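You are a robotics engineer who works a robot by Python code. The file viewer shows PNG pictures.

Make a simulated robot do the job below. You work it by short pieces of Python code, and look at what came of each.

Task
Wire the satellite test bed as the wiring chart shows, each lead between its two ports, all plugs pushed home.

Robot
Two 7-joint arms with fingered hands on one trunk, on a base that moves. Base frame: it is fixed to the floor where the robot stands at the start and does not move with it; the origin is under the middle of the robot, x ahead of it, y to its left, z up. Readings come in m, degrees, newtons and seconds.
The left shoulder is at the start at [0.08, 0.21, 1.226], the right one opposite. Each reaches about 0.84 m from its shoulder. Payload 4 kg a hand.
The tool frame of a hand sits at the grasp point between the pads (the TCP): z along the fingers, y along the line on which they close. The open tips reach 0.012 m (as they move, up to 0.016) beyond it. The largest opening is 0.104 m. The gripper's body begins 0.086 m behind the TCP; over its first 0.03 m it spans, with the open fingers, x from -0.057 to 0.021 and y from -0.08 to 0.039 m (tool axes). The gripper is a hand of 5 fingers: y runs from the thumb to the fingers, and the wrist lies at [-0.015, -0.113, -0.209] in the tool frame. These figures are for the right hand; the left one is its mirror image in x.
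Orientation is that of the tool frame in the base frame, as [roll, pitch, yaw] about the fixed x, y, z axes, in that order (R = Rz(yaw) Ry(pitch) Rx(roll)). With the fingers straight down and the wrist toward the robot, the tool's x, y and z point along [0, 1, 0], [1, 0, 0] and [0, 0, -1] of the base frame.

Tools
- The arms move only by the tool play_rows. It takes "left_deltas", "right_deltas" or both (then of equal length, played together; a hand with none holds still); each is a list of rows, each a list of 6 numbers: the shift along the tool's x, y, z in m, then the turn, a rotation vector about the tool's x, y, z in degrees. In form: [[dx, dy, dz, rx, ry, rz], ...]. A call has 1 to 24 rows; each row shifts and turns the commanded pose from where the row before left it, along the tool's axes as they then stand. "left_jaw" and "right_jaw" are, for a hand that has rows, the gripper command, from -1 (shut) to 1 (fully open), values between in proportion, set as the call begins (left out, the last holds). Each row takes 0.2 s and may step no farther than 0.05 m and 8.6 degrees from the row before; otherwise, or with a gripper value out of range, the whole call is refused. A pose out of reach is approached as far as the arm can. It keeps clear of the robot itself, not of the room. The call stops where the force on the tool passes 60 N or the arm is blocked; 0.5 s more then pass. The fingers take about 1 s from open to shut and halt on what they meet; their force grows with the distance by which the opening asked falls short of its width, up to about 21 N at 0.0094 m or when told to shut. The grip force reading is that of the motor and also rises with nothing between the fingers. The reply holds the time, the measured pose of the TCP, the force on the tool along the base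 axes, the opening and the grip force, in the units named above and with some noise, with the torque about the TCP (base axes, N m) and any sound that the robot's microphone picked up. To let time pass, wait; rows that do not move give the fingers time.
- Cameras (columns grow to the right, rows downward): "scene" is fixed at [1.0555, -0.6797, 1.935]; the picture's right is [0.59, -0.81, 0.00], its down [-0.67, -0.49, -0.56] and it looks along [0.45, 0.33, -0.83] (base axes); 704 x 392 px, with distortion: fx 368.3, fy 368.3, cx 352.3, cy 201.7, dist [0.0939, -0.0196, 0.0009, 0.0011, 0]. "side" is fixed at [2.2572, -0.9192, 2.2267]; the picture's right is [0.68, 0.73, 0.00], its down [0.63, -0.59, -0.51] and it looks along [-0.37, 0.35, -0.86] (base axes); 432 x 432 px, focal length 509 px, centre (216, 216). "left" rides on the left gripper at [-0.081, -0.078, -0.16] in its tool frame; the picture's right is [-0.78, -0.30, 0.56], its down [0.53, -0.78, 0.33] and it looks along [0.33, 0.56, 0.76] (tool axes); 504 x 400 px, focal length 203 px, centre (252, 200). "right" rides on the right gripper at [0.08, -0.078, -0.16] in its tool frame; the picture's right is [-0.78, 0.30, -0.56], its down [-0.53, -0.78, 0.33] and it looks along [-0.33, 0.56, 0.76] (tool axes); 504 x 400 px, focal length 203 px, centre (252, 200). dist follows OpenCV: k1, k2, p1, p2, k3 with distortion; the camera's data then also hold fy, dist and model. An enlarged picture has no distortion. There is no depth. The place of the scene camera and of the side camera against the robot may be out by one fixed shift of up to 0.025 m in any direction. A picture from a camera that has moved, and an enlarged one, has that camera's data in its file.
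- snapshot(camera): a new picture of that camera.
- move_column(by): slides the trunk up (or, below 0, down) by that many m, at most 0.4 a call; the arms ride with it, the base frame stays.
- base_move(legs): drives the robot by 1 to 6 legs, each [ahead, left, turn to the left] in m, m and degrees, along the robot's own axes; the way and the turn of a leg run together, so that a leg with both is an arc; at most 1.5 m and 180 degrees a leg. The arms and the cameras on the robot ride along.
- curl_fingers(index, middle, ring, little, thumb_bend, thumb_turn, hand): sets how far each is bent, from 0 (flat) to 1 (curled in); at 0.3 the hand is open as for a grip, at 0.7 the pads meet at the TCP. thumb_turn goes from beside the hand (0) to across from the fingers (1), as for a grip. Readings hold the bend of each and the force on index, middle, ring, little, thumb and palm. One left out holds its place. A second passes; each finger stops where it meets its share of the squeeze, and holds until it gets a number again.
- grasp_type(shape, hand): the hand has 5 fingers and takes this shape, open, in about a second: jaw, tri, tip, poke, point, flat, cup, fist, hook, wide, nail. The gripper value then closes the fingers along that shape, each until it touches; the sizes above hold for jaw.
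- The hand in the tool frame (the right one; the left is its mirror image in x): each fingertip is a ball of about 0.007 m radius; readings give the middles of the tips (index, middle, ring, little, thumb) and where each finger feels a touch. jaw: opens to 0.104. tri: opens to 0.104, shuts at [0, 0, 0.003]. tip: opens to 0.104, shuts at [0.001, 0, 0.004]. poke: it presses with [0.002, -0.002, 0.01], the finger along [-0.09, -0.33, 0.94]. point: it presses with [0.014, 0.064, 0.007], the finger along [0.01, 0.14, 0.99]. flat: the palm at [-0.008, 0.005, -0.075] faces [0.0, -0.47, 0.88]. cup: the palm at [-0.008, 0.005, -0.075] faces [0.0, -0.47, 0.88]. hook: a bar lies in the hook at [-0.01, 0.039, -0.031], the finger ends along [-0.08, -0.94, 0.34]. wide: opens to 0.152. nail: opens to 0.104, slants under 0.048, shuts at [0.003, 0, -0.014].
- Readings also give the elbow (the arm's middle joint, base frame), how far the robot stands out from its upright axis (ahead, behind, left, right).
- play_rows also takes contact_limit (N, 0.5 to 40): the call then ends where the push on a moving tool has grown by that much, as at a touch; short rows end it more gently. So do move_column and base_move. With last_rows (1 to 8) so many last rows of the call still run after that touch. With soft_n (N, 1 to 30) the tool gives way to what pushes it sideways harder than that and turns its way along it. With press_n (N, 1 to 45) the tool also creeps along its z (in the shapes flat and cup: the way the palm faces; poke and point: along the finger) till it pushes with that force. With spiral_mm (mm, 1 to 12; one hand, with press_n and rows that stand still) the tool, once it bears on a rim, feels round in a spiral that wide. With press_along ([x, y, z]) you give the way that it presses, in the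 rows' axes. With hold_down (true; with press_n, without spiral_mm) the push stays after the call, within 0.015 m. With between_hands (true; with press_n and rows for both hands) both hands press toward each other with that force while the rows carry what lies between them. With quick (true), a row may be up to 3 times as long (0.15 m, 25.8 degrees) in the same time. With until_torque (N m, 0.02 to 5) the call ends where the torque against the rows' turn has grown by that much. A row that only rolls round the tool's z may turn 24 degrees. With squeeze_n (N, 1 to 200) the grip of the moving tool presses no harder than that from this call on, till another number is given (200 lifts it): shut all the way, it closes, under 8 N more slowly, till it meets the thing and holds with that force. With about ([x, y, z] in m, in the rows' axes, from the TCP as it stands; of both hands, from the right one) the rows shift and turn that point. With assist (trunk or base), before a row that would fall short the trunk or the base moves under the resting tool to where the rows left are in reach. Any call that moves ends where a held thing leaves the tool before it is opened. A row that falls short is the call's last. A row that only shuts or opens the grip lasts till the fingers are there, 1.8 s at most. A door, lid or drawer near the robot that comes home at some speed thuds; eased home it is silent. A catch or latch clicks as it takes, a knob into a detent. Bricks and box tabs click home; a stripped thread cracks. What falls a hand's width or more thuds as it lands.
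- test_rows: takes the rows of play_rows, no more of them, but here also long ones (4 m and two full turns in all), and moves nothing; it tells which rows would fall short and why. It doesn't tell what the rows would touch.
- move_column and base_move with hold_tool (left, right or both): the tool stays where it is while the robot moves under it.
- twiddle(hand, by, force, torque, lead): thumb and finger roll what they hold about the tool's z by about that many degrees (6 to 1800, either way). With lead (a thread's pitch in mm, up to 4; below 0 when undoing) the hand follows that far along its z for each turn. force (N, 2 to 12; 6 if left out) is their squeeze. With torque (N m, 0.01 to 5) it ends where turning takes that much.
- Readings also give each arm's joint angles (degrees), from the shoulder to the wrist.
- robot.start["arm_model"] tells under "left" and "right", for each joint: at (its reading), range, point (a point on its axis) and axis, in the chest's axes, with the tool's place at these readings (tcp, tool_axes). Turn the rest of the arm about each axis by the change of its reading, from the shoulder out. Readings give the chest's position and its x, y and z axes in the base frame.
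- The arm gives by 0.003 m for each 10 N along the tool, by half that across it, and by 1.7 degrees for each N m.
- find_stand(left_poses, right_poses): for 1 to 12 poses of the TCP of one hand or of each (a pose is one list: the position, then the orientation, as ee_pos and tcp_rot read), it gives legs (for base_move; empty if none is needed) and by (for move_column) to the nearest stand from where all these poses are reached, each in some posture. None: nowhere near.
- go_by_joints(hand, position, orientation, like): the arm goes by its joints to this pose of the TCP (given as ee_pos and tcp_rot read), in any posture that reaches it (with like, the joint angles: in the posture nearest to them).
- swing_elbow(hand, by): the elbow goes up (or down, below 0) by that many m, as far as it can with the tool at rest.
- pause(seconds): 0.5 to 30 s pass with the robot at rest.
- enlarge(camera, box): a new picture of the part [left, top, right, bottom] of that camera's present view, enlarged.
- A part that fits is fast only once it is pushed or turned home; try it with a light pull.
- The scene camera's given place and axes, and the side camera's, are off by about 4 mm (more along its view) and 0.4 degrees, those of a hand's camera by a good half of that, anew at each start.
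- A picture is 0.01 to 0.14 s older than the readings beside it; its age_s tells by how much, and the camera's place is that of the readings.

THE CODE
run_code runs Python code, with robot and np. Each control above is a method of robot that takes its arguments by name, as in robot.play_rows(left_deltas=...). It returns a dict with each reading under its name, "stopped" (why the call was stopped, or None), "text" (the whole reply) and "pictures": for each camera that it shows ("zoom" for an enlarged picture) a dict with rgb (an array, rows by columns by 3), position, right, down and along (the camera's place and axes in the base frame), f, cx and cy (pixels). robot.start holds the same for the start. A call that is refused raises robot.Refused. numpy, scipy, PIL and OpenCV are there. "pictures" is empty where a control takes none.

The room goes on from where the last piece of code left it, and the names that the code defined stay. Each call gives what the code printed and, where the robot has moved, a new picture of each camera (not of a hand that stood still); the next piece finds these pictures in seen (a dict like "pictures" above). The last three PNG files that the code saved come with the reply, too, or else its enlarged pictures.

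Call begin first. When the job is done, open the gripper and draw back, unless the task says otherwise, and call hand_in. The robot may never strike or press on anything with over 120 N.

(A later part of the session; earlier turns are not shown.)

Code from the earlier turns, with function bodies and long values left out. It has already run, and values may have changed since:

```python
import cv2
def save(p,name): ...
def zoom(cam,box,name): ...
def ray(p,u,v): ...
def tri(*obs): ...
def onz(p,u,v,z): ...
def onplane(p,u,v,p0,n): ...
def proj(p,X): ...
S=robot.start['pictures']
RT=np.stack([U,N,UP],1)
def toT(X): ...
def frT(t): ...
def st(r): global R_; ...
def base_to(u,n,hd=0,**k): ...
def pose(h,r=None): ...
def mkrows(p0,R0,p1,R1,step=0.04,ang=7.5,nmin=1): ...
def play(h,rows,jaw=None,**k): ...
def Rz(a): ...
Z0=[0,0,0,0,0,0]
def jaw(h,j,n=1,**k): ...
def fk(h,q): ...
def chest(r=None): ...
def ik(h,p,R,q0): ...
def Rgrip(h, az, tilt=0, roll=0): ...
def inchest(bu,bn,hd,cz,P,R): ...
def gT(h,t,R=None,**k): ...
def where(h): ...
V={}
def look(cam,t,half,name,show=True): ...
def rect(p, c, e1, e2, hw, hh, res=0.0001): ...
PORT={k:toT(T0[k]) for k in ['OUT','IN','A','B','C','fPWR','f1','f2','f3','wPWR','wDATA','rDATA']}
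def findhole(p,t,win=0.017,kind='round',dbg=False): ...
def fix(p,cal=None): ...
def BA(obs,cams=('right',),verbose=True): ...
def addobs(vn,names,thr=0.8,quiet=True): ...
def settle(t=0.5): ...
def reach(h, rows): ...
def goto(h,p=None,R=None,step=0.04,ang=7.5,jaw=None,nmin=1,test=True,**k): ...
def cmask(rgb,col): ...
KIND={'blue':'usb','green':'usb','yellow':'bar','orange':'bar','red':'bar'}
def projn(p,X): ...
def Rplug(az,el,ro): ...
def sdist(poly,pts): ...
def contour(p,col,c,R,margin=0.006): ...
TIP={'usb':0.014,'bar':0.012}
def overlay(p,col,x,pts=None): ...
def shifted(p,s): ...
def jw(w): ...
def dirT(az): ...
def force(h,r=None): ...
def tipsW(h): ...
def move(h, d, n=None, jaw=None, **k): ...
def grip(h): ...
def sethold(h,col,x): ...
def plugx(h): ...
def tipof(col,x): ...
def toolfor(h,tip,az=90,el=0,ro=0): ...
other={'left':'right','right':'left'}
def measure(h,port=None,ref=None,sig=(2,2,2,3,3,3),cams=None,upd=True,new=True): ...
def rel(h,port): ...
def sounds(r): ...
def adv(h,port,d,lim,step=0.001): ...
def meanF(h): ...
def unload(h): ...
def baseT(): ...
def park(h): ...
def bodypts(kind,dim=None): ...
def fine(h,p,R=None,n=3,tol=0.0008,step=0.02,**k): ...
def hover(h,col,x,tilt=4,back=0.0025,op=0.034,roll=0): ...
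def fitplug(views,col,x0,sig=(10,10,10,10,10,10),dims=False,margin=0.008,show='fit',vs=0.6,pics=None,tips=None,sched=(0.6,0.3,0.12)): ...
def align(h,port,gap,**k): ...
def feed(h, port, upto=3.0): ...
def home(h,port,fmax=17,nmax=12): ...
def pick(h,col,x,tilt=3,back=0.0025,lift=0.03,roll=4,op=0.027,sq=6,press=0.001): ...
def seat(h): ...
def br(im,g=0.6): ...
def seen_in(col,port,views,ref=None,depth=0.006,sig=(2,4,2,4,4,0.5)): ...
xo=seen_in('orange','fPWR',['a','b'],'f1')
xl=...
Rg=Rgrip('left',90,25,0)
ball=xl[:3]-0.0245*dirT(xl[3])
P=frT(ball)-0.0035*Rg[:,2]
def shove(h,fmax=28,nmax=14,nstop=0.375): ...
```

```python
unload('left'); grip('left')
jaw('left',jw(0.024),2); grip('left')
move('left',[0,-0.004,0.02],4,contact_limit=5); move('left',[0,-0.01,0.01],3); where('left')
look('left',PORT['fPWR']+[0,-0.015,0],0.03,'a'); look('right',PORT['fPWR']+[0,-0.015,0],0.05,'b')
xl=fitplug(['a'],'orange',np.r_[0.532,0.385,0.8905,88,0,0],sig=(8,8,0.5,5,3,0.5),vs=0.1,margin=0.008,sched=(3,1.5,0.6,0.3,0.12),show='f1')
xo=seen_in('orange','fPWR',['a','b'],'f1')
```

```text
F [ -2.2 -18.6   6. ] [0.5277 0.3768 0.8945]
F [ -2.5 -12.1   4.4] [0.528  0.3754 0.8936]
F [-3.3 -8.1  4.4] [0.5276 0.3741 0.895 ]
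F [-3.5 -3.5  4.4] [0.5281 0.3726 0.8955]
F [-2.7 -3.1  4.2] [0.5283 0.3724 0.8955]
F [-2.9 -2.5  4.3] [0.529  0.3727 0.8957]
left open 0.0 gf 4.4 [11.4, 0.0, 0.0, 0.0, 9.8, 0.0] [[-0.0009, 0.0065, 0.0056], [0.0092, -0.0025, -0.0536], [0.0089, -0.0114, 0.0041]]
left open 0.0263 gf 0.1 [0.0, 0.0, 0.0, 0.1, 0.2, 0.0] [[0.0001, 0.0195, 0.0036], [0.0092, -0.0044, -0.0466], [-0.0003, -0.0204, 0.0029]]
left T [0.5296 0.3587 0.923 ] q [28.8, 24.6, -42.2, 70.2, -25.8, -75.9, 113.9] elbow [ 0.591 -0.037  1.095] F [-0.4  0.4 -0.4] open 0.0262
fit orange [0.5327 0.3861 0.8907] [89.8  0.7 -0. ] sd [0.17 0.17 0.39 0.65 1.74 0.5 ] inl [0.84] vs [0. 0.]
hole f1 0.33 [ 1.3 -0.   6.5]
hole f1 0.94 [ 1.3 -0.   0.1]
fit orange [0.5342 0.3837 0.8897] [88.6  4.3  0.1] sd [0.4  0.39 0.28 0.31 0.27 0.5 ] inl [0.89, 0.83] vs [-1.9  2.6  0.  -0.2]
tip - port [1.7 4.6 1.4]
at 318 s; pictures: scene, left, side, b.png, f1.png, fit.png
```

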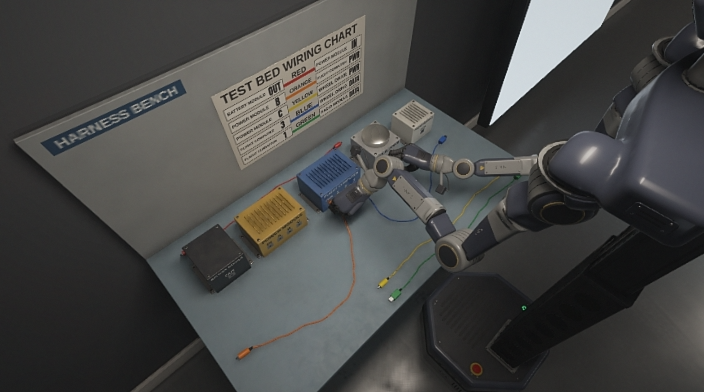

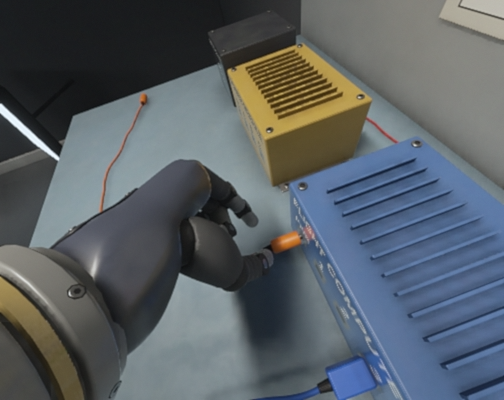

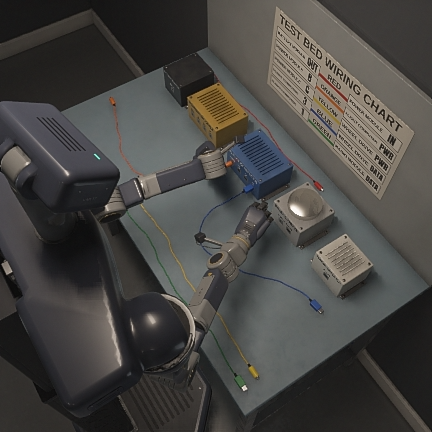

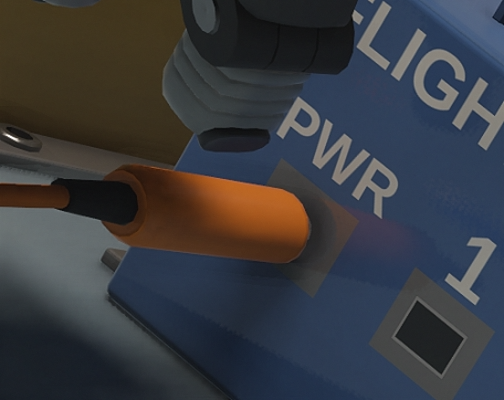

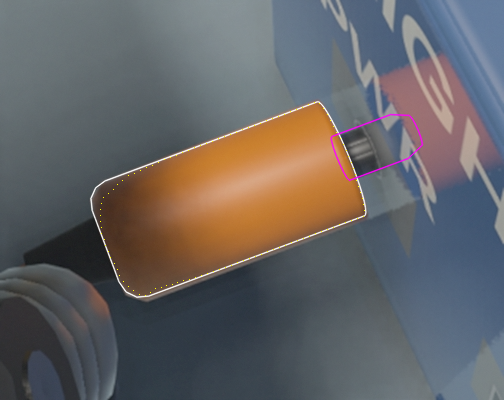

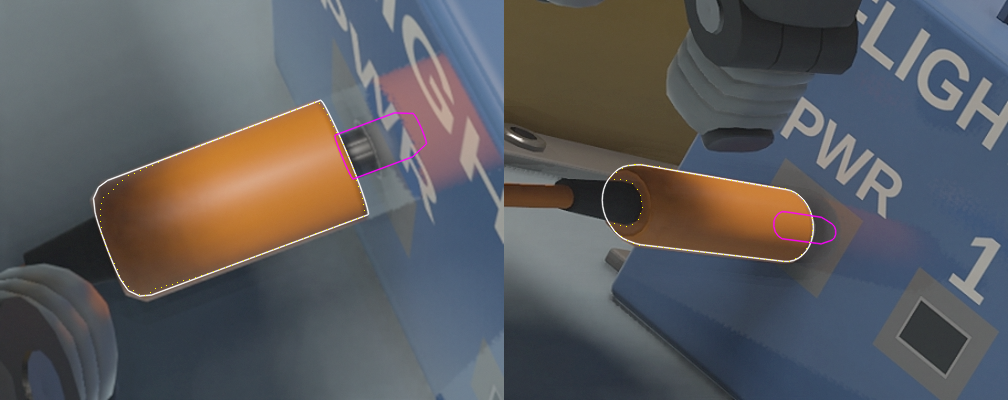

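```python
def meanF(h,n=3): 
    r=st(robot.play_rows(**{h+'_deltas':[Z0]*n})); return force(h),sounds(r)
def unload(h):
    for k in range(8):
        F,s=meanF(h,2); print('  unload F',F.round(1),toT(pose(h)[0]),s)
        if F[1]>-3: break
        move(h,[0.0002*F[0],max(-0.004,F[1]*0.00035),0.0002*F[2]],2)
def shove(h,fmax=22,nmax=24,nstop=0.375,gain=0.00035,F0=np.zeros(3)):
    F,s=meanF(h); F=F-F0
    for k in range(nmax):
        side=np.hypot(F[0],F[2]); dn=0.002 if (side<1.6 and F[1]>-fmax) else (0.0007 if side<2.5 and F[1]>-fmax else 0)
        lat=np.where(abs(F)>0.6,F,0)*gain
        p,R=pose(h); d=R.T@RT@np.array([lat[0],dn,lat[2]])
        r=play(h,[[float(v) for v in d]+[0,0,0],Z0,Z0,Z0]); F=force(h)-F0; s=sounds(r); t=toT(pose(h)[0])
        print(' shove',t,'F',F.round(1),s,r[h+'_opening'])
        if s: return True
        if F[1]<-fmax-5 or r['stopped'] or t[1]>nstop: return False
    return False
Rg=Rgrip('left',90,25,0); ball=np.array([0.5322,0.3615,0.8915]); P=frT(ball)-0.0035*Rg[:,2]
fine('left',P+np.array([0,0,0.015]),Rg); fine('left',P,Rg,contact_limit=3); where('left')
F0,_=meanF('left',6); print('bias',F0)
jaw('left',-1,1,squeeze_n=6); jaw('left',-1,1); grip('left'); print(R_.get('left_touch'),meanF('left'))
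jaw('left',-1,2,squeeze_n=200); grip('left')
print(shove('left',nstop=0.373,F0=F0))
look('left',ball+[0,0.02,0],0.04,'a'); look('right',ball+[0,0.01,0],0.05,'b');
```

```text
left T [0.5331 0.3601 0.8942] q [27.2, 24.4, -41.9, 64.6, -27.1, -71.8, 118.2] elbow [ 0.591 -0.039  1.093] F [-1.   0.1 -0.1] open 0.0262
bias [ 0.4201 -0.6352  0.7   ]
left open 0.0 gf 5.7 [0.1, 0.0, 0.0, 0.1, 0.0, 0.0] [[-0.0019, 0.0041, 0.0051], [0.0088, -0.0029, -0.0581], [0.0001, -0.0036, 0.0019]]
None (array([ 0.2682, -0.3579,  2.8   ]), [])
left open 0.0 gf 18.6 [0.1, 0.1, 0.1, 0.1, 0.1, 0.0] [[-0.0039, -0.0089, -0.0003], [0.0089, -0.0022, -0.0586], [0.0066, 0.0038, -0.0009]]
 shove [0.5303 0.3622 0.8954] F [-0.3  0.9 -1. ] [] 0.0
 shove [0.5309 0.3641 0.8951] F [ 0.8  1.5 -0.2] [] 0.0
 shove [0.5314 0.3667 0.8948] F [-0.4 -0.3 -0.1] [] 0.0
 shove [0.5309 0.3672 0.8964] F [-0.4  0.1  2. ] [] 0.0
 shove [0.5322 0.3689 0.8959] F [-0.3 -0.4  2.2] [] 0.0
 shove [0.5312 0.3691 0.8982] F [ 0.1 -1.8  3. ] [] 0.0
 shove [0.5313 0.369  0.8986] F [-1.1 -1.9  1.3] [] 0.0
 shove [0.5324 0.3711 0.8982] F [ 0.4 -1.5  1.4] [] 0.0
 shove [0.5305 0.3709 0.9009] F [-0.4 -3.5  2.9] [] 0.0
 shove [0.5305 0.3709 0.9009] F [-0.8 -5.3  3.1] [] 0.0
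 shove [0.5302 0.3716 0.9009] F [-0.7 -3.5  1.7] [] 0.0
 shove [0.5294 0.3717 0.9018] F [-0.2 -5.   1.2] [] 0.0
 shove [0.529  0.3721 0.902 ] F [-1.  -6.9  2.1] [] 0.0
 shove [0.5301 0.3729 0.9023] F [-1.4 -8.1  2.2] [] 0.0
 shove [0.5297 0.3729 0.9026] F [-1.8 -7.9  0.8] [] 0.0
 shove [0.5312 0.3729 0.9016] F [-0.8 -6.8  0.9] [] 0.0
 shove [0.5281 0.3747 0.9027] F [-1.1 -9.3  1.4] [] 0.0
False
at 346 s; pictures: scene, left, side, a.png, b.png
```

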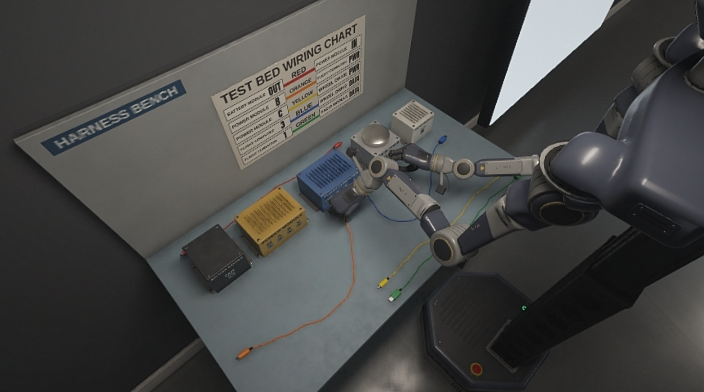

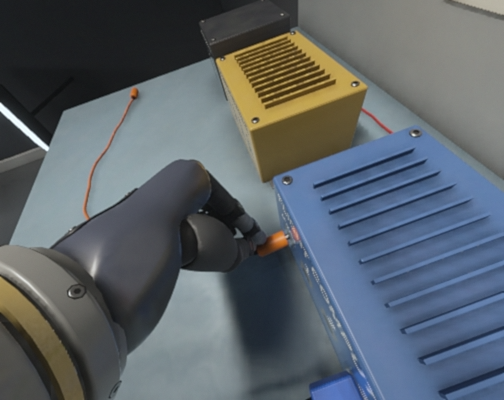

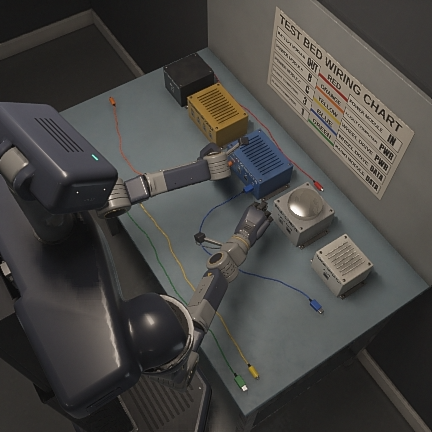

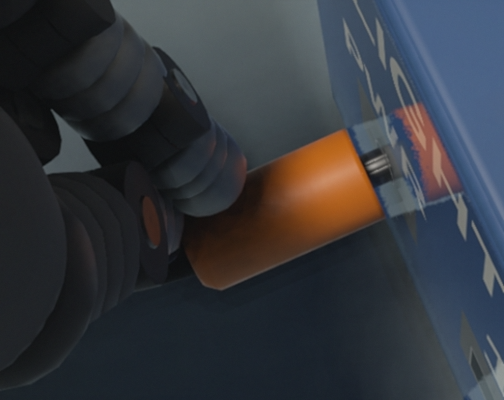

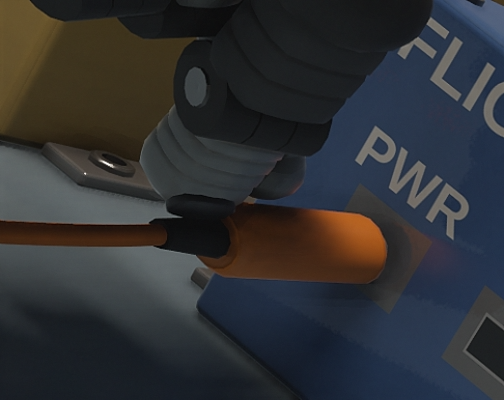

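```python
unload('left')
move('left',[0,-0.012,0.008],3); jaw('left',jw(0.024),3); grip('left'); where('left')
look('left',PORT['fPWR']+[0,-0.025,0],0.04,'a'); look('right',PORT['fPWR']+[0,-0.02,0.005],0.055,'b')
xo=seen_in('orange','fPWR',['a','b'],'f1',sig=(2,4,3,6,10,0.5))
def drawtips(p,h,im=None,which=(0,4)):
    im=np.ascontiguousarray(br(p['rgb'])) if im is None else im
    for j in which:
        P=tipsW(h)[j]; uv=proj(p,P); rr=0.007*p['f']/((P-p['position'])@p['along']); cv2.circle(im,(int(uv[0]),int(uv[1])),int(rr),(0,255,0),1)
    return im
save(np.hstack([drawtips(fix(V['a']),'left'),drawtips(fix(V['b']),'left')]),'t.png')
```

```text
unload F [ -1.2 -10.1   2. ] [0.5283 0.375  0.9028] []
  unload F [-1.2 -5.9  0.8] [0.5286 0.3731 0.9035] []
  unload F [-1.4 -4.1  1.1] [0.5287 0.3712 0.9028] []
  unload F [-0.4 -2.6 -0.2] [0.5291 0.3707 0.9039] []
left open 0.0224 gf 0.0 [0.1, 0.1, 0.0, 0.1, 0.1, 0.1] [[0.0, 0.0181, 0.0042], [0.0092, -0.0035, -0.0463], [0.0006, -0.0206, 0.0022]]
left T [0.5287 0.359  0.9133] q [27.8, 24.1, -40.9, 68.3, -26.9, -74.0, 115.2] elbow [ 0.593 -0.041  1.093] F [ 0.2  0.  -0.1] open 0.0224
hole f1 0.28 [4.  0.  6.5]
hole f1 0.93 [ 0.6  0.  -0.4]
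fit orange [0.5363 0.3836 0.8904] [92.6  3.3 -0. ] sd [0.39 0.39 0.27 0.26 0.29 0.5 ] inl [0.99, 0.62] vs [-3.2  1.1  0.3 -0.1]
tip - port [2.  4.4 1.6]
at 355 s; pictures: scene, left, side, b.png, fit.png, t.png
```

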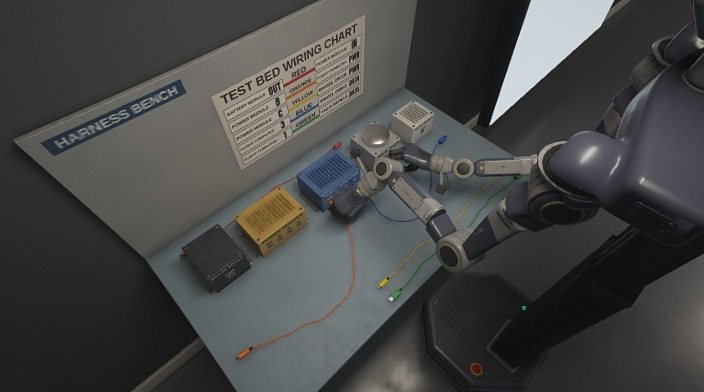

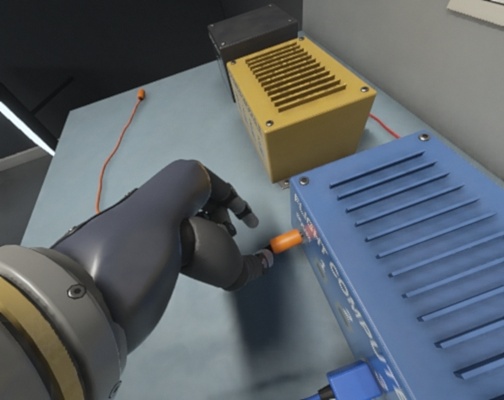

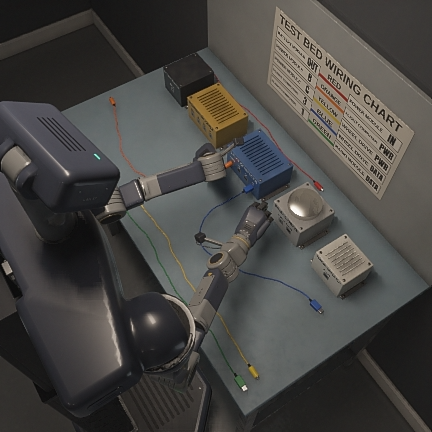

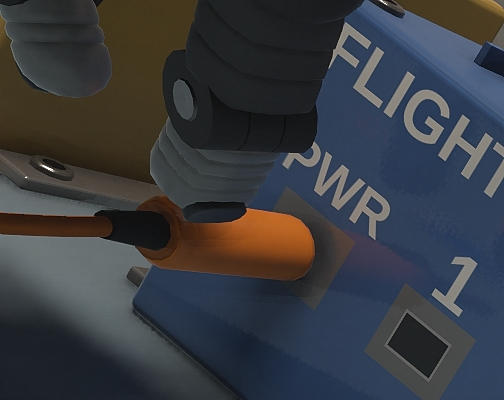

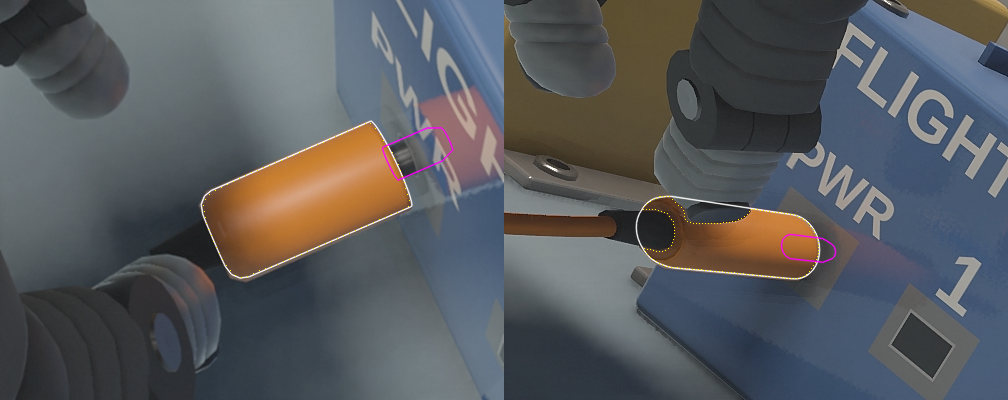

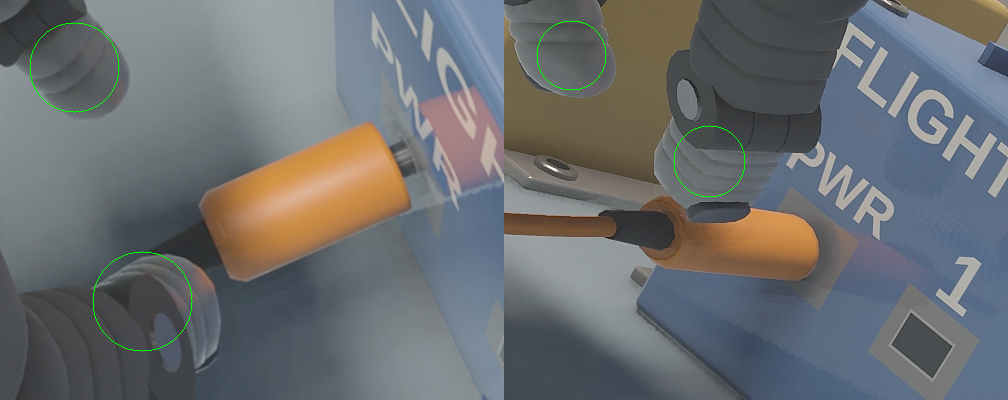

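```python
def touch(h):
    tp=np.array(R_[h+'_fingertips']); tc=R_.get(h+'_touch'); p,R=pose(h)
    if not tc: print('  no touch'); return None
    o=[(RT.T@R@(np.array(tc[j])-tp[j])*1000).round(1) if tc[j] is not None else None for j in(0,1,4)]
    print('  touch dir',o,'ff',[R_[h+'_finger forces'][j] for j in(0,1,4)],'T',toT(p),'F',force(h).round(1)); return o
Rg=Rgrip('left',90,25,0); ball=np.array([0.5345,0.3605,0.8868]); P=frT(ball)-0.0035*Rg[:,2]
fine('left',P+np.array([0,0,0.015]),Rg); fine('left',P,Rg,contact_limit=3); where('left')
F0,_=meanF('left',10); print('bias',F0)
jaw('left',-1,1,squeeze_n=7); meanF('left',5); grip('left'); touch('left')
look('left',ball+[0,0.02,0],0.04,'a'); look('right',ball+[0,0.01,0],0.05,'b'); save(br(np.hstack([V['a']['rgb'],V['b']['rgb']])),'t.png')
```

```text
left T [0.5333 0.3589 0.8905] q [27.8, 24.0, -43.1, 64.3, -27.4, -71.0, 118.8] elbow [ 0.592 -0.041  1.096] F [-0.   0.1  0.1] open 0.0224
bias [0.027  0.4114 0.6   ]
left open 0.0001 gf 7.1 [7.7, 0.0, 0.0, 0.0, 6.2, 0.0] [[-0.0026, 0.0075, 0.0054], [0.009, -0.0032, -0.0576], [0.0003, -0.0093, 0.0034]]
  touch dir [array([ 5.2, -1. ,  0.2]), None, array([-4.7,  2.1, -1.6])] ff [7.7, 0.0, 6.2] T [0.5332 0.3586 0.8907] F [-0.2 -1.1  1. ]
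at 363 s; pictures: scene, left, side, a.png, b.png, t.png
```

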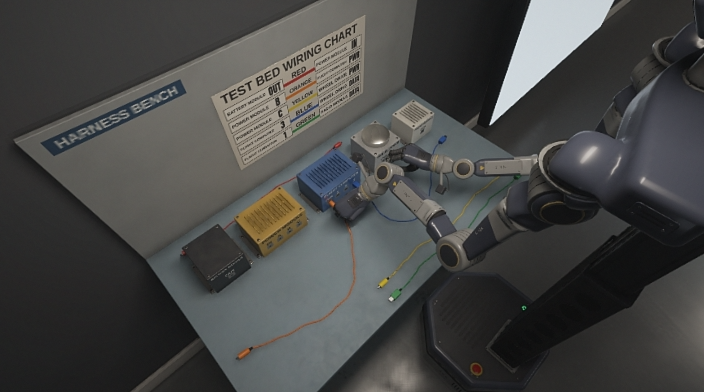

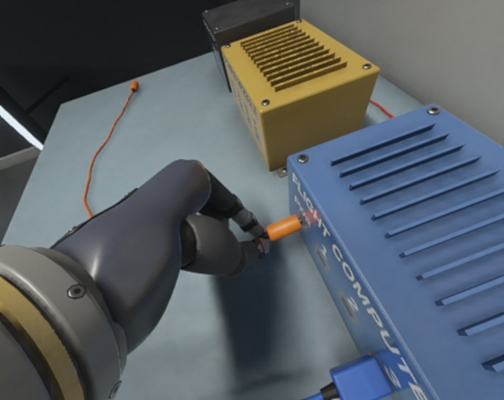

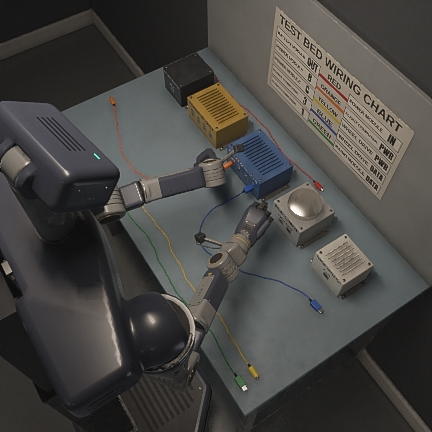

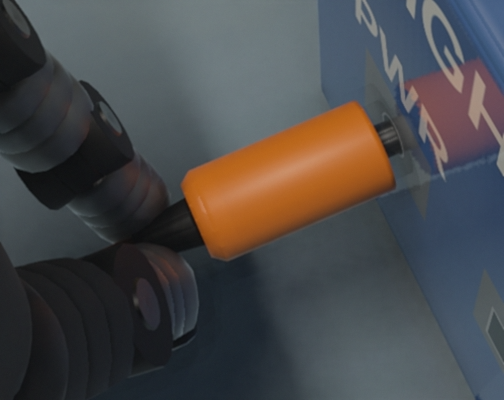

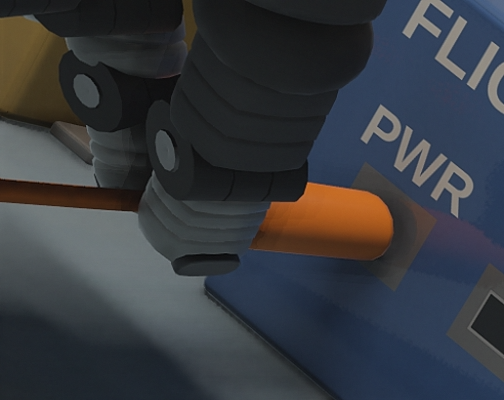

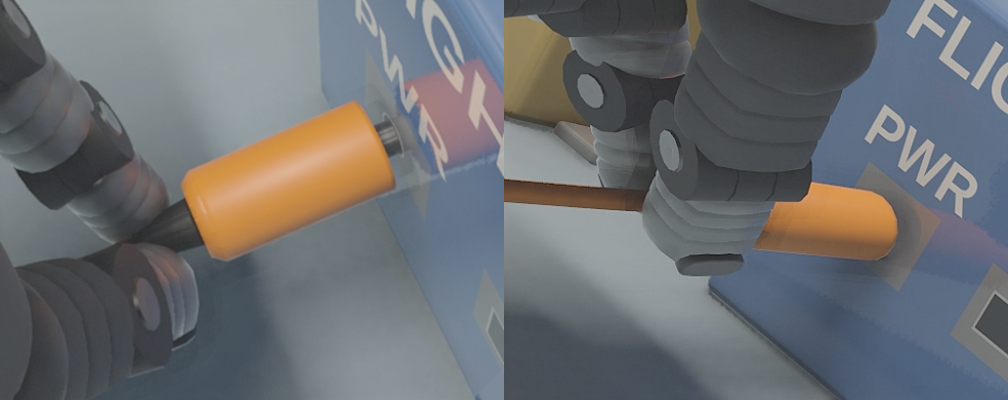

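```python
def step(h,d,n=3):
    p,R=pose(h); dd=R.T@RT@np.array(d,float)
    r=play(h,[[float(v) for v in dd]+[0,0,0]]+[Z0]*n); F=force(h); s=sounds(r)
    print(' step',toT(pose(h)[0]),'F',F.round(1),s,r[h+'_opening']); return F,s
def state(h,col,port,ref):
    look(h,PORT[port]+[0,-0.02,0],0.04,'a',show=False); look(other[h],PORT[port]+[0,-0.015,0],0.055,'b',show=False)
    return seen_in(col,port,['a','b'],ref,sig=(2,4,3,6,10,0.5))
step('left',[0,0,0.0015]); jaw('left',-1,2,squeeze_n=12)
x=state('left','orange','fPWR','f1')
for k in range(6):
    F,s=step('left',[0,0.002,0])
    if s or F[1]<-11: break
touch('left'); x=state('left','orange','fPWR','f1')
```

```text
step [0.5333 0.3589 0.8923] F [-0.2 -0.6 -0.1] [] 0.0001
hole f1 0.15 [ 4.   0.  -6.5]
hole f1 0.93 [ 0.7  0.  -0.4]
fit orange [0.5366 0.3861 0.8911] [91.7  3.3  0. ] sd [0.4  0.61 0.27 0.33 0.42 0.5 ] inl [0.99, 0.57] vs [ 0.8  2.7  0.  -0.3]
tip - port [2.7 6.9 2.4]
 step [0.5337 0.3573 0.8931] F [-1.  -4.8 -0.2] [] 0.0001
 step [0.5321 0.3592 0.8921] F [-0.7 -6.3  0.4] [] 0.0001
 step [0.5325 0.3597 0.8921] F [-1.  -8.2 -0.4] [] 0.0001
 step [0.5318 0.3611 0.8905] F [ -0.8 -10.2   0.5] [] 0.0001
 step [0.531  0.3626 0.8902] F [ -1.9 -10.7  -0.2] [] 0.0001
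 step [0.5315 0.3644 0.8918] F [ -1.9 -12.2   1.8] [] 0.0001
  touch dir [array([ 3.3, -0.4, -1.3]), None, array([-4.5,  0.2, -1.3])] ff [17.8, 0.0, 10.8] T [0.5315 0.3644 0.8918] F [ -1.9 -12.2   1.8]
hole f1 0.15 [ 4.   0.  -6.5]
hole f1 0.93 [-0.2  0.   0.1]
fit orange [0.5361 0.3866 0.8904] [89.1  6.6 -0. ] sd [0.41 0.57 0.29 0.35 0.44 0.5 ] inl [0.96, 0.56] vs [-0.1  2.7  0.1 -0.3]
tip - port [3.3 7.4 3.1]
at 370 s; pictures: scene, left, side, fit.png
```

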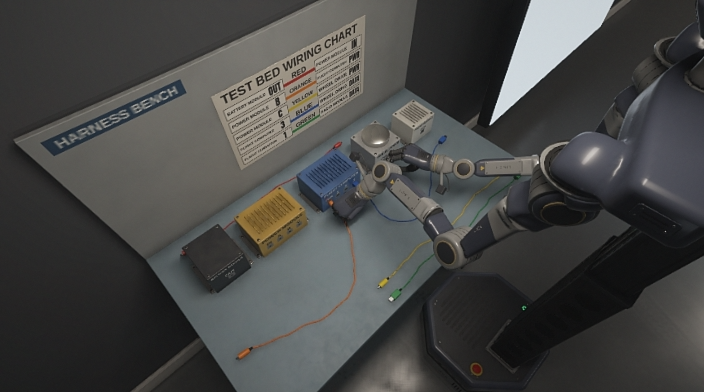

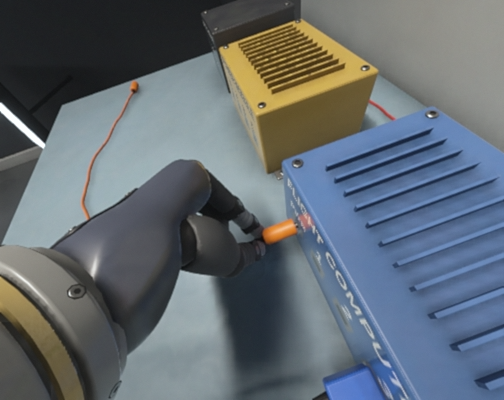

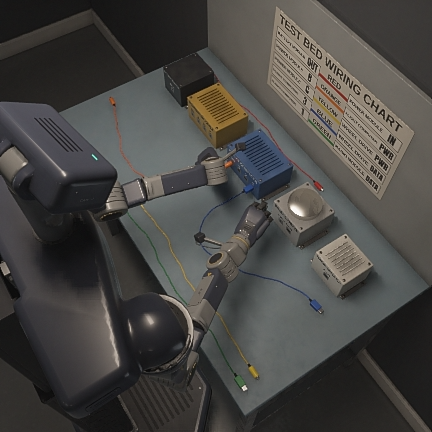

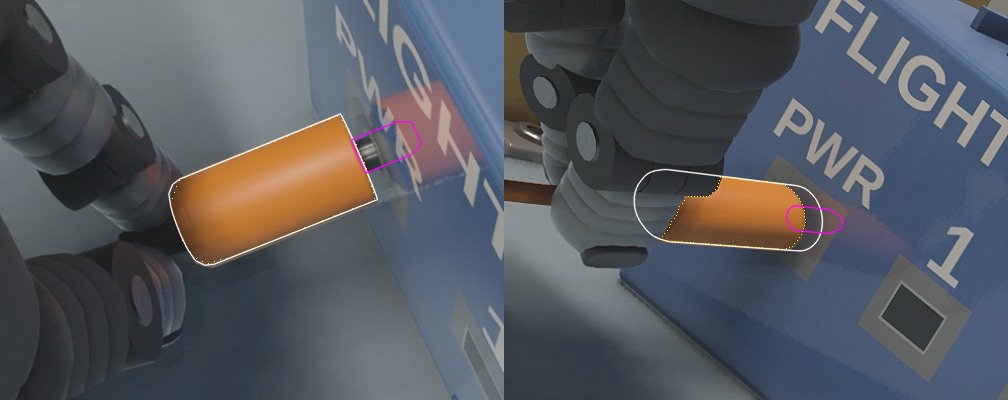

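```python
for k in range(4):
    F,s=step('left',[0,0.0003,0.0012]); touch('left')
    x=state('left','orange','fPWR','f1')
    if s or x[4]<1: break
```

```text
step [0.5306 0.3639 0.8917] F [ -1.2 -12.8   0.3] [] 0.0001
  touch dir [array([ 4.3, -0.2, -2. ]), None, array([-4.4,  1.8, -0.3])] ff [17.3, 0.0, 10.5] T [0.5306 0.3639 0.8917] F [ -1.2 -12.8   0.3]
hole f1 0.16 [ 4.   0.  -6.5]
hole f1 0.93 [-0.2  0.   0.1]
fit orange [0.5359 0.3868 0.8905] [88.3  5.9  0. ] sd [0.42 0.56 0.29 0.36 0.44 0.5 ] inl [0.94, 0.57] vs [-0.8  1.4  0.1 -0.2]
tip - port [3.5 7.6 2.9]
 step [0.531  0.3658 0.894 ] F [ -3.2 -10.2   0.3] ['heard: snap'] 0.0001
  touch dir [array([ 2.5,  0.1, -1.8]), None, array([-5.3,  1.8,  0.4])] ff [16.7, 0.1, 9.9] T [0.531  0.3658 0.894 ] F [ -3.2 -10.2   0.3]
hole f1 0.14 [ 4.   0.  -6.5]
hole f1 0.93 [-0.2  0.   0.1]
fit orange [0.537  0.388  0.8919] [87.8  3.6  0.1] sd [0.41 0.59 0.27 0.33 0.42 0.5 ] inl [0.95, 0.57] vs [-0.5  1.4  0.1 -0.2]
tip - port [4.8 8.8 3.3]
at 372 s; pictures: scene, left, side, fit.png
```

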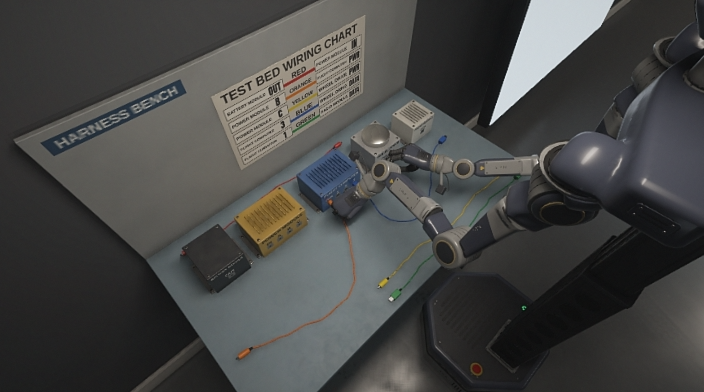

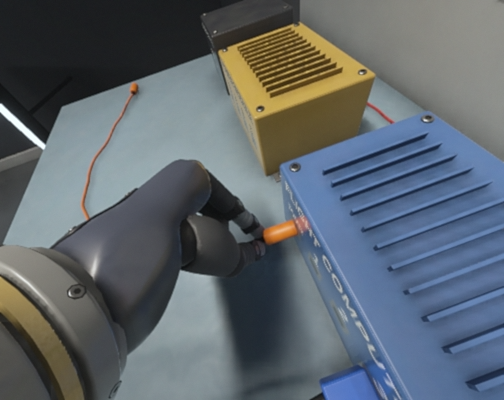

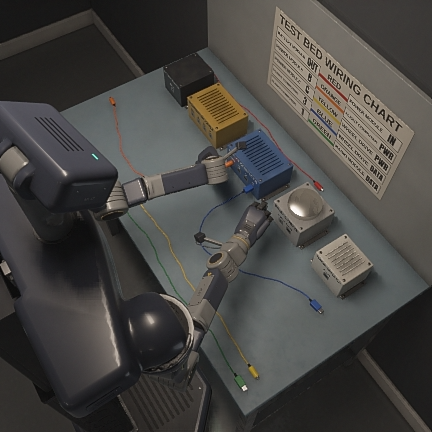

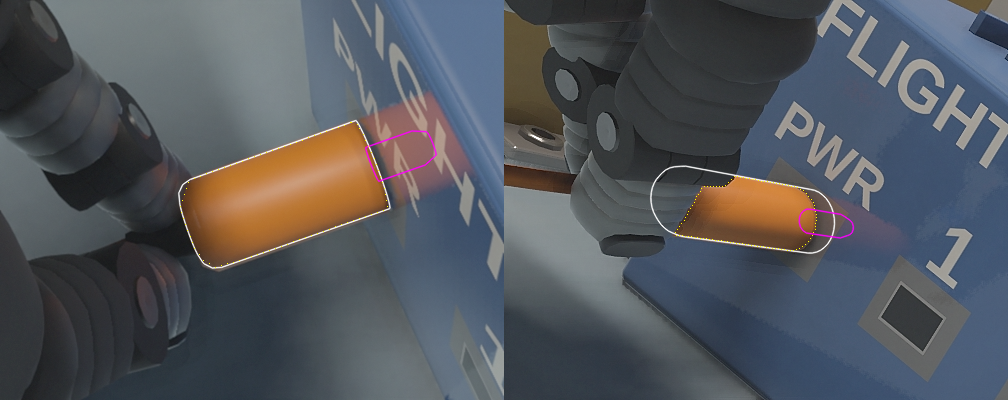

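```python
step('left',[-0.0007,0.0015,0.0008]); step('left',[-0.0003,0.0015,0.0005])
x=state('left','orange','fPWR','f1')
unload('left')
jaw('left',jw(0.022),2); grip('left')
move('left',[0,-0.006,0.02],4,contact_limit=5); move('left',[0,-0.01,0.015],3); where('left')
look('left',PORT['fPWR']+[0,-0.01,0],0.025,'a'); look('right',PORT['fPWR']+[0,-0.015,0],0.04,'b'); look('left',PORT['f3']+[0,-0.01,0],0.03,'c');
```

```text
step [0.5303 0.3664 0.894 ] F [ -2.3 -12.8   1.2] [] 0.0001
 step [0.5301 0.3665 0.8951] F [ -2.7 -14.8   1.2] [] 0.0001
hole f1 0.15 [ 4.   0.  -6.5]
hole f1 0.94 [-0.2  0.   0. ]
fit orange [0.5376 0.3879 0.8931] [86.6  1.9 -0. ] sd [0.45 0.59 0.29 0.45 0.45 0.5 ] inl [0.82, 0.56] vs [ 0.1  3.2  0.1 -0.4]
tip - port [5.9 8.8 3.8]
  unload F [ -2.8 -13.8   1.9] [0.5301 0.3665 0.8951] []
  unload F [ -1.4 -10.2  -0.1] [0.5307 0.3673 0.8971] []
  unload F [-2.  -3.4 -0.1] [0.5306 0.3651 0.8949] []
  unload F [-0.7 -2.1  0. ] [0.5302 0.3648 0.895 ] []
left open 0.0234 gf 0.0 [0.0, 0.0, 0.0, 0.0, 0.1, 0.0] [[-0.0011, 0.0187, 0.0038], [0.0094, -0.0044, -0.0479], [-0.0003, -0.0193, 0.003]]
left T [0.5295 0.35   0.9321] q [29.9, 22.3, -41.6, 73.9, -27.3, -76.4, 112.2] elbow [ 0.592 -0.052  1.091] F [ 0.4  0.3 -0.4] open 0.0232
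at 381 s; pictures: scene, left, side, a.png, b.png, c.png
```

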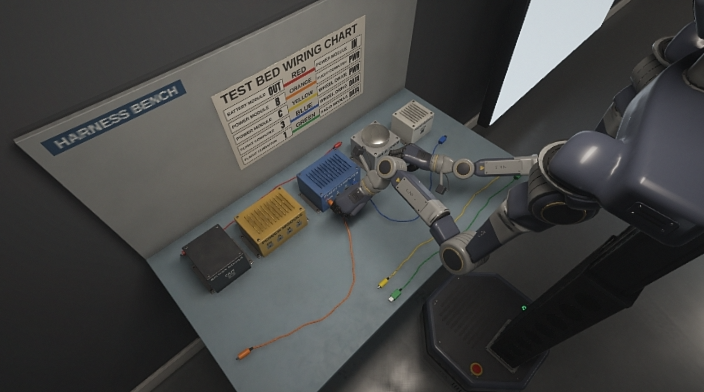

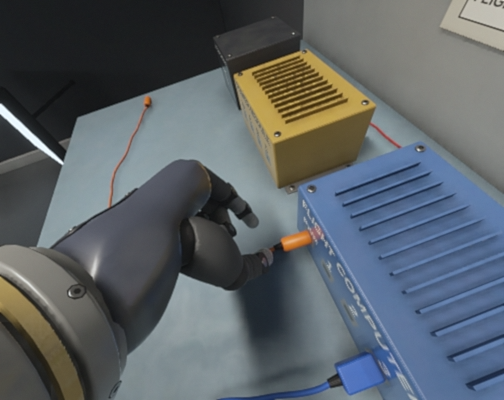

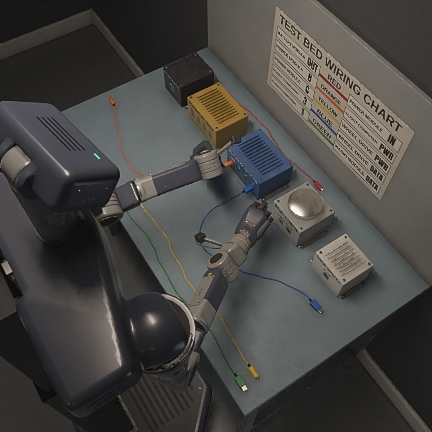

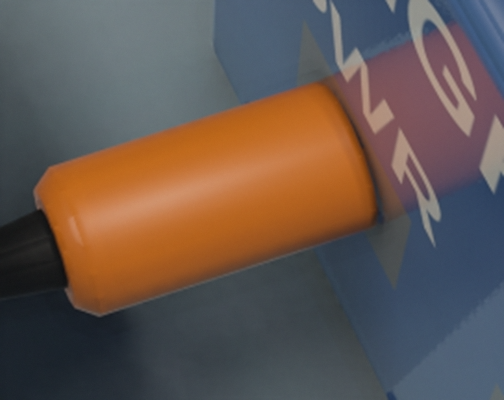

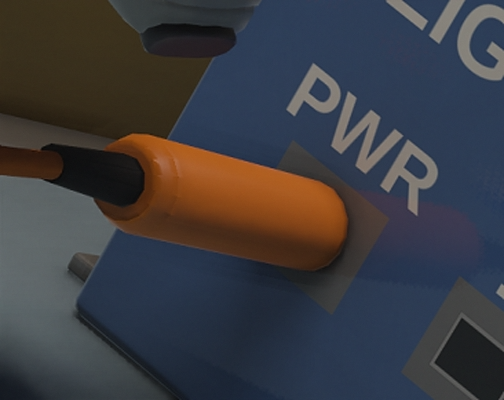

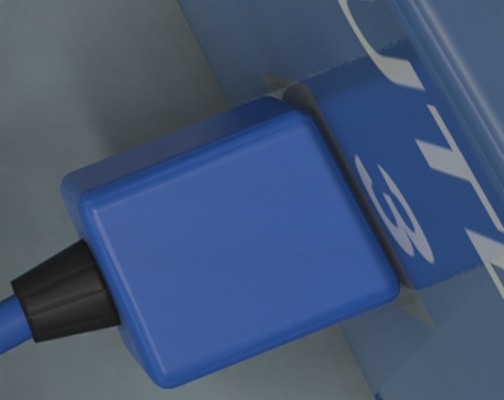

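```python
print('leg',toT(onz(S['scene'],462,267,0.016)),toT(onz(S['side'],113,234,0.016)),toT(onz(S['side'],140,250,0.016)))
def feas(h,t,R,bu,bn,hd,cz,q0=None):
    p,Rr=inchest(bu,bn,hd,cz,frT(t),R); q,e=ik(h,p,Rr,np.array(q0 if q0 is not None else R_[h+'_joint angles'],float)); return q.round(0),round(e,2)
for port in ['wDATA','rDATA']:
  for bu,bn,hd in [(0.86,-0.21,0),(0.9,-0.2,-20),(0.9,-0.2,-35),(1.0,-0.26,-20),(1.0,-0.26,-35),(1.15,-0.29,-20),(1.15,-0.29,-35),(1.3,-0.25,-10),(1.3,-0.25,-30)]:
    print(port,bu,bn,hd,feas('left',PORT[port]+[0,-0.015,0.005],Rgrip('left',90,6,0),bu,bn,hd,1.3,[18,40,-40,50,-12,-90,105]))
```

```text
leg [1.1414 0.0537 0.016 ] [0.0382 0.0462 0.016 ] [0.1886 0.1163 0.016 ]
wDATA 0.86 -0.21 0 (array([-30.,  69., -29.,   4.,  -6., -89., 130.]), np.float64(0.29))
wDATA 0.9 -0.2 -20 (array([  10.,   41.,  -35.,   59.,  -12., -112.,  124.]), np.float64(0.0))
wDATA 0.9 -0.2 -35 (array([  24.,   28.,  -22.,   74.,  -27., -113.,  113.]), np.float64(0.0))
wDATA 1.0 -0.26 -20 (array([  21.,   45.,  -35.,   52.,  -13., -101.,  113.]), np.float64(0.0))
wDATA 1.0 -0.26 -35 (array([  43.,   35.,  -31.,   67.,  -21., -103.,  105.]), np.float64(0.0))
wDATA 1.15 -0.29 -20 (array([ 37.,  48., -34.,  46., -13., -88.,  99.]), np.float64(0.0))
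wDATA 1.15 -0.29 -35 (array([ 59.,  40., -29.,  58., -19., -89.,  91.]), np.float64(0.0))
wDATA 1.3 -0.25 -10 (array([ 40.,  52., -35.,  39., -10., -77.,  89.]), np.float64(0.0))
wDATA 1.3 -0.25 -30 (array([ 70.,  43., -29.,  53., -15., -77.,  78.]), np.float64(0.0))
rDATA 0.86 -0.21 0 (array([-45.,  71.,  18.,   4., -47., -82., 138.]), np.float64(7.05))
rDATA 0.9 -0.2 -20 (array([-23.,  69., -27.,   4.,  -3., -96., 140.]), np.float64(0.21))
rDATA 0.9 -0.2 -35 (array([   2.,   50.,  -28.,   42.,   -7., -113.,  138.]), np.float64(0.0))
rDATA 1.0 -0.26 -20 (array([ -8.,  63., -31.,  17.,  -4., -96., 130.]), np.float64(0.0))
rDATA 1.0 -0.26 -35 (array([  17.,   47.,  -30.,   47.,  -11., -108.,  126.]), np.float64(0.0))
rDATA 1.15 -0.29 -20 (array([ 15.,  53., -34.,  37., -10., -97., 116.]), np.float64(0.0))
rDATA 1.15 -0.29 -35 (array([  38.,   42.,  -31.,   56.,  -17., -102.,  110.]), np.float64(0.0))
rDATA 1.3 -0.25 -10 (array([ 23.,  47., -36.,  49., -12., -93., 104.]), np.float64(0.0))
rDATA 1.3 -0.25 -30 (array([ 53.,  34., -30.,  68., -21., -95.,  93.]), np.float64(0.0))
at 381 s; pictures: none, as the robot has not moved
```

```python
def park(h):
    b=baseT(); hd=R_['robot x, y, heading'][2]-79.72; s=1 if h=='right' else -1; t=toT(pose(h)[0])
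    if t[2]<1.0: goto(h,frT([t[0],min(t[1],0.32),1.02]),None)
    o=Rz(hd)@np.array([s*0.29,0.43,0]); gT(h,[b[0]+o[0],b[1]+o[1],1.07],Rgrip(h,90+s*75+hd,0,15))
park('right'); park('left'); st(robot.grasp_type(shape='tri',hand='left')); jaw('left',-0.7,2)
r=base_to(0.30,-0.225); where('left'); where('right')
xg=np.array([0.468,0.038,0.858,190,0,0])
gT('right',[0.51,0.05,0.95],Rgrip('right',185,5,0)); settle(); where('right')
look('right',xg[:3],0.05,'g1')
xg=fitplug(['g1'],'green',xg,sig=(15,15,0.3,20,0.5,0.3),margin=0.02,sched=(3,1.5,0.6,0.3,0.12))
```

```text
base [ 0.3168 -0.2276] -0.01999999999999602 None
left T [0.0178 0.2053 1.072 ] q [52.4, -7.0, -33.1, 126.1, 1.3, -68.6, -6.2] elbow [ 0.141 -0.192  1.076] F [-0.3  0.8  0.6] open 0.0163
right T [0.5993 0.2088 1.0706] q [-52.4, -12.5, 59.9, 125.8, 0.6, -68.2, 13.2] elbow [ 0.572 -0.21   1.084] F [-0.2  0.1  0.1] open 0.0157
right T [0.5103 0.0497 0.9523] q [-41.9, -49.7, 22.3, 126.9, 6.4, -43.6, 25.7] elbow [ 0.679 -0.333  1.193] F [ 0.4 -0.3 -0.1] open 0.0157
fit green [0.4681 0.035  0.8583] [180.7   0.2   0.3] sd [0.59 0.51 0.28 0.22 0.39 0.26] inl [0.98] vs [-0.6  0.5]
at 399 s; pictures: scene, right, left, side, g1.png, fit.png
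```

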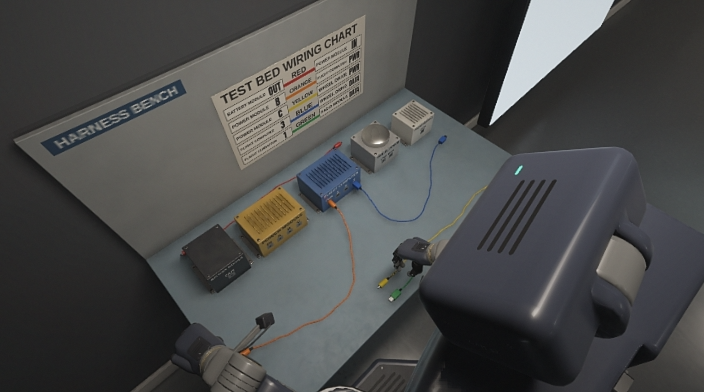

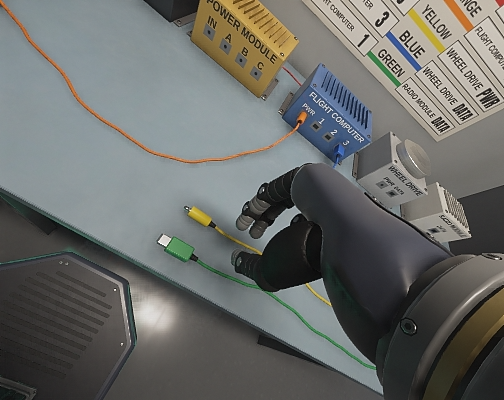

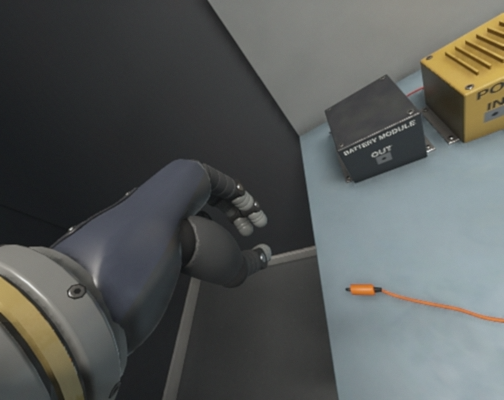

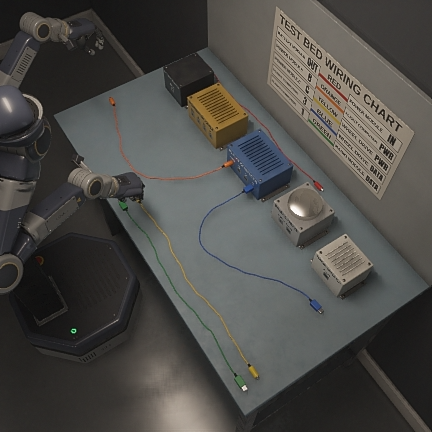

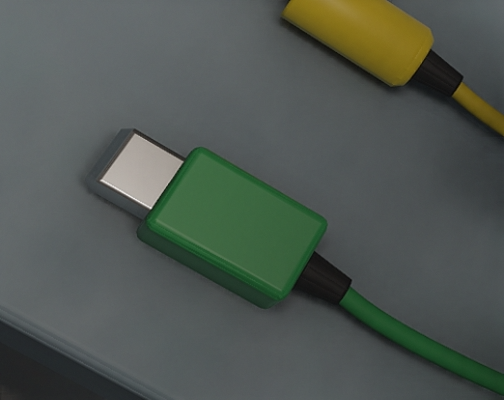

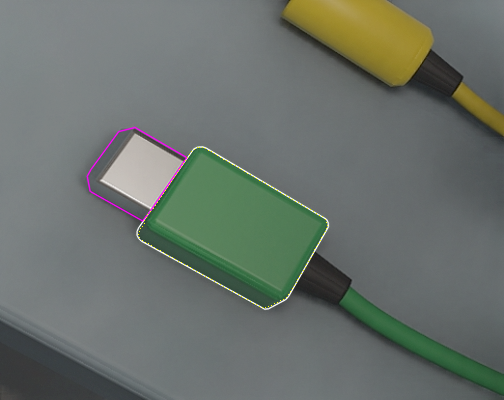

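```python
def hover(h,col,x,tilt=4,back=0.003,op=0.030,roll=0):
    Rg=Rgrip(h,x[3],tilt,roll); g=x[:3]-back*dirT(x[3]); g[2]=0.888
    gT(h,g+[0,0,0.025],Rg,jaw=jw(op)); fine(h,frT(g),Rg); where(h)
    look(h,x[:3],0.05,'g1',show=False)
    return fitplug(['g1'],col,np.r_[x[:2],0.858,x[3],0,0],sig=(10,10,0.3,15,0.5,0.3),margin=0.008,sched=(1.5,0.6,0.3,0.12),show='f0')
def pick(h,col,x,tilt=4,back=0.003,lift=0.012,roll=0,sq=5):
    Rg=Rgrip(h,x[3],tilt,roll); g=x[:3]-back*dirT(x[3]); g[2]=0.873
    fine(h,frT(g),Rg,contact_limit=4)
    if R_['stopped']: where(h); return False
    g[2]=0.854; r=goto(h,frT(g),Rg,step=0.001,contact_limit=3); where(h); print(r[h+'_finger forces'])
    t=toT(pose(h)[0])
    if t[2]>0.866: print('touched high'); return False
    e=g-t; 
    if np.hypot(*e[:2])>0.0012: move(h,[0.7*e[0],0.7*e[1],0],1); where(h)
    F,_=meanF(h)
    if F[2]>2.5: move(h,[0,0,0.0003*(F[2]-1)],1)
    jaw(h,-1,1,squeeze_n=sq); jaw(h,-1,2); seat(h)
    sethold(h,col,np.r_[x[:2],0.858,x[3],0,0])
    if lift: move(h,[0,0,lift],3); seat(h)
    measure(h,cams=[h],sig=(2,2,1.0,5,3,0.5 if KIND[col]=='bar' else 3))
    return True
xg=hover('right','green',xg,tilt=7)
print(pick('right','green',xg,tilt=7,sq=8))
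```

```text
right T [0.4712 0.0349 0.8879] q [-29.6, -44.0, 5.6, 115.4, -11.2, -36.1, 35.5] elbow [ 0.633 -0.344  1.17 ] F [0.4 0.1 0.4] open 0.0296
fit green [0.4684 0.0348 0.8586] [180.9  -0.1   0.4] sd [0.61 0.53 0.27 0.32 0.48 0.29] inl [0.69] vs [-1.1  0.9]
STOP: stopped in row 13 (right hand): the force on the tool changed by as much as was asked; the commanded pose now lies on the row's line, as far along as the tool got
  off by 0.009 0.5
right T [0.4721 0.0355 0.8629] q [-30.0, -42.7, 6.1, 110.0, -10.8, -31.4, 35.1] elbow [ 0.633 -0.34   1.165] F [-0.3  0.3  1.5] open 0.0299
[0.1, 1.6, 0.0, 0.0, 0.0, 0.0]
  contact angles [-1.0, 6.0, -1.0] touch z [0.0044, 0.005, 0.0031] open 0.0136 ff [4.2, 4.4, 7.5] z 0.8628 F [1.4 0.5 0.7]
in hand [ 3.4421 -0.9147  5.2658] [  0.5  -7.1 179.9]
  contact angles [-5.0, 0.0, 3.0] touch z [0.004, 0.0044, 0.0036] open 0.0135 ff [4.1, 3.3, 7.4] z 0.8737 F [ 0.9 -0.  -0.3]
fit green [0.4647 0.0297 0.8777] [-168.7   -1.8    8.4] sd [0.75 0.68 0.63 1.06 2.27 2.49] inl [0.18] vs [-1.8  2. ]
in hand [ 8.3001 -5.3412 -2.9815] [ -10.    -8.8 -170.3]
True
at 411 s; pictures: scene, right, side, f0.png, fit.png
```

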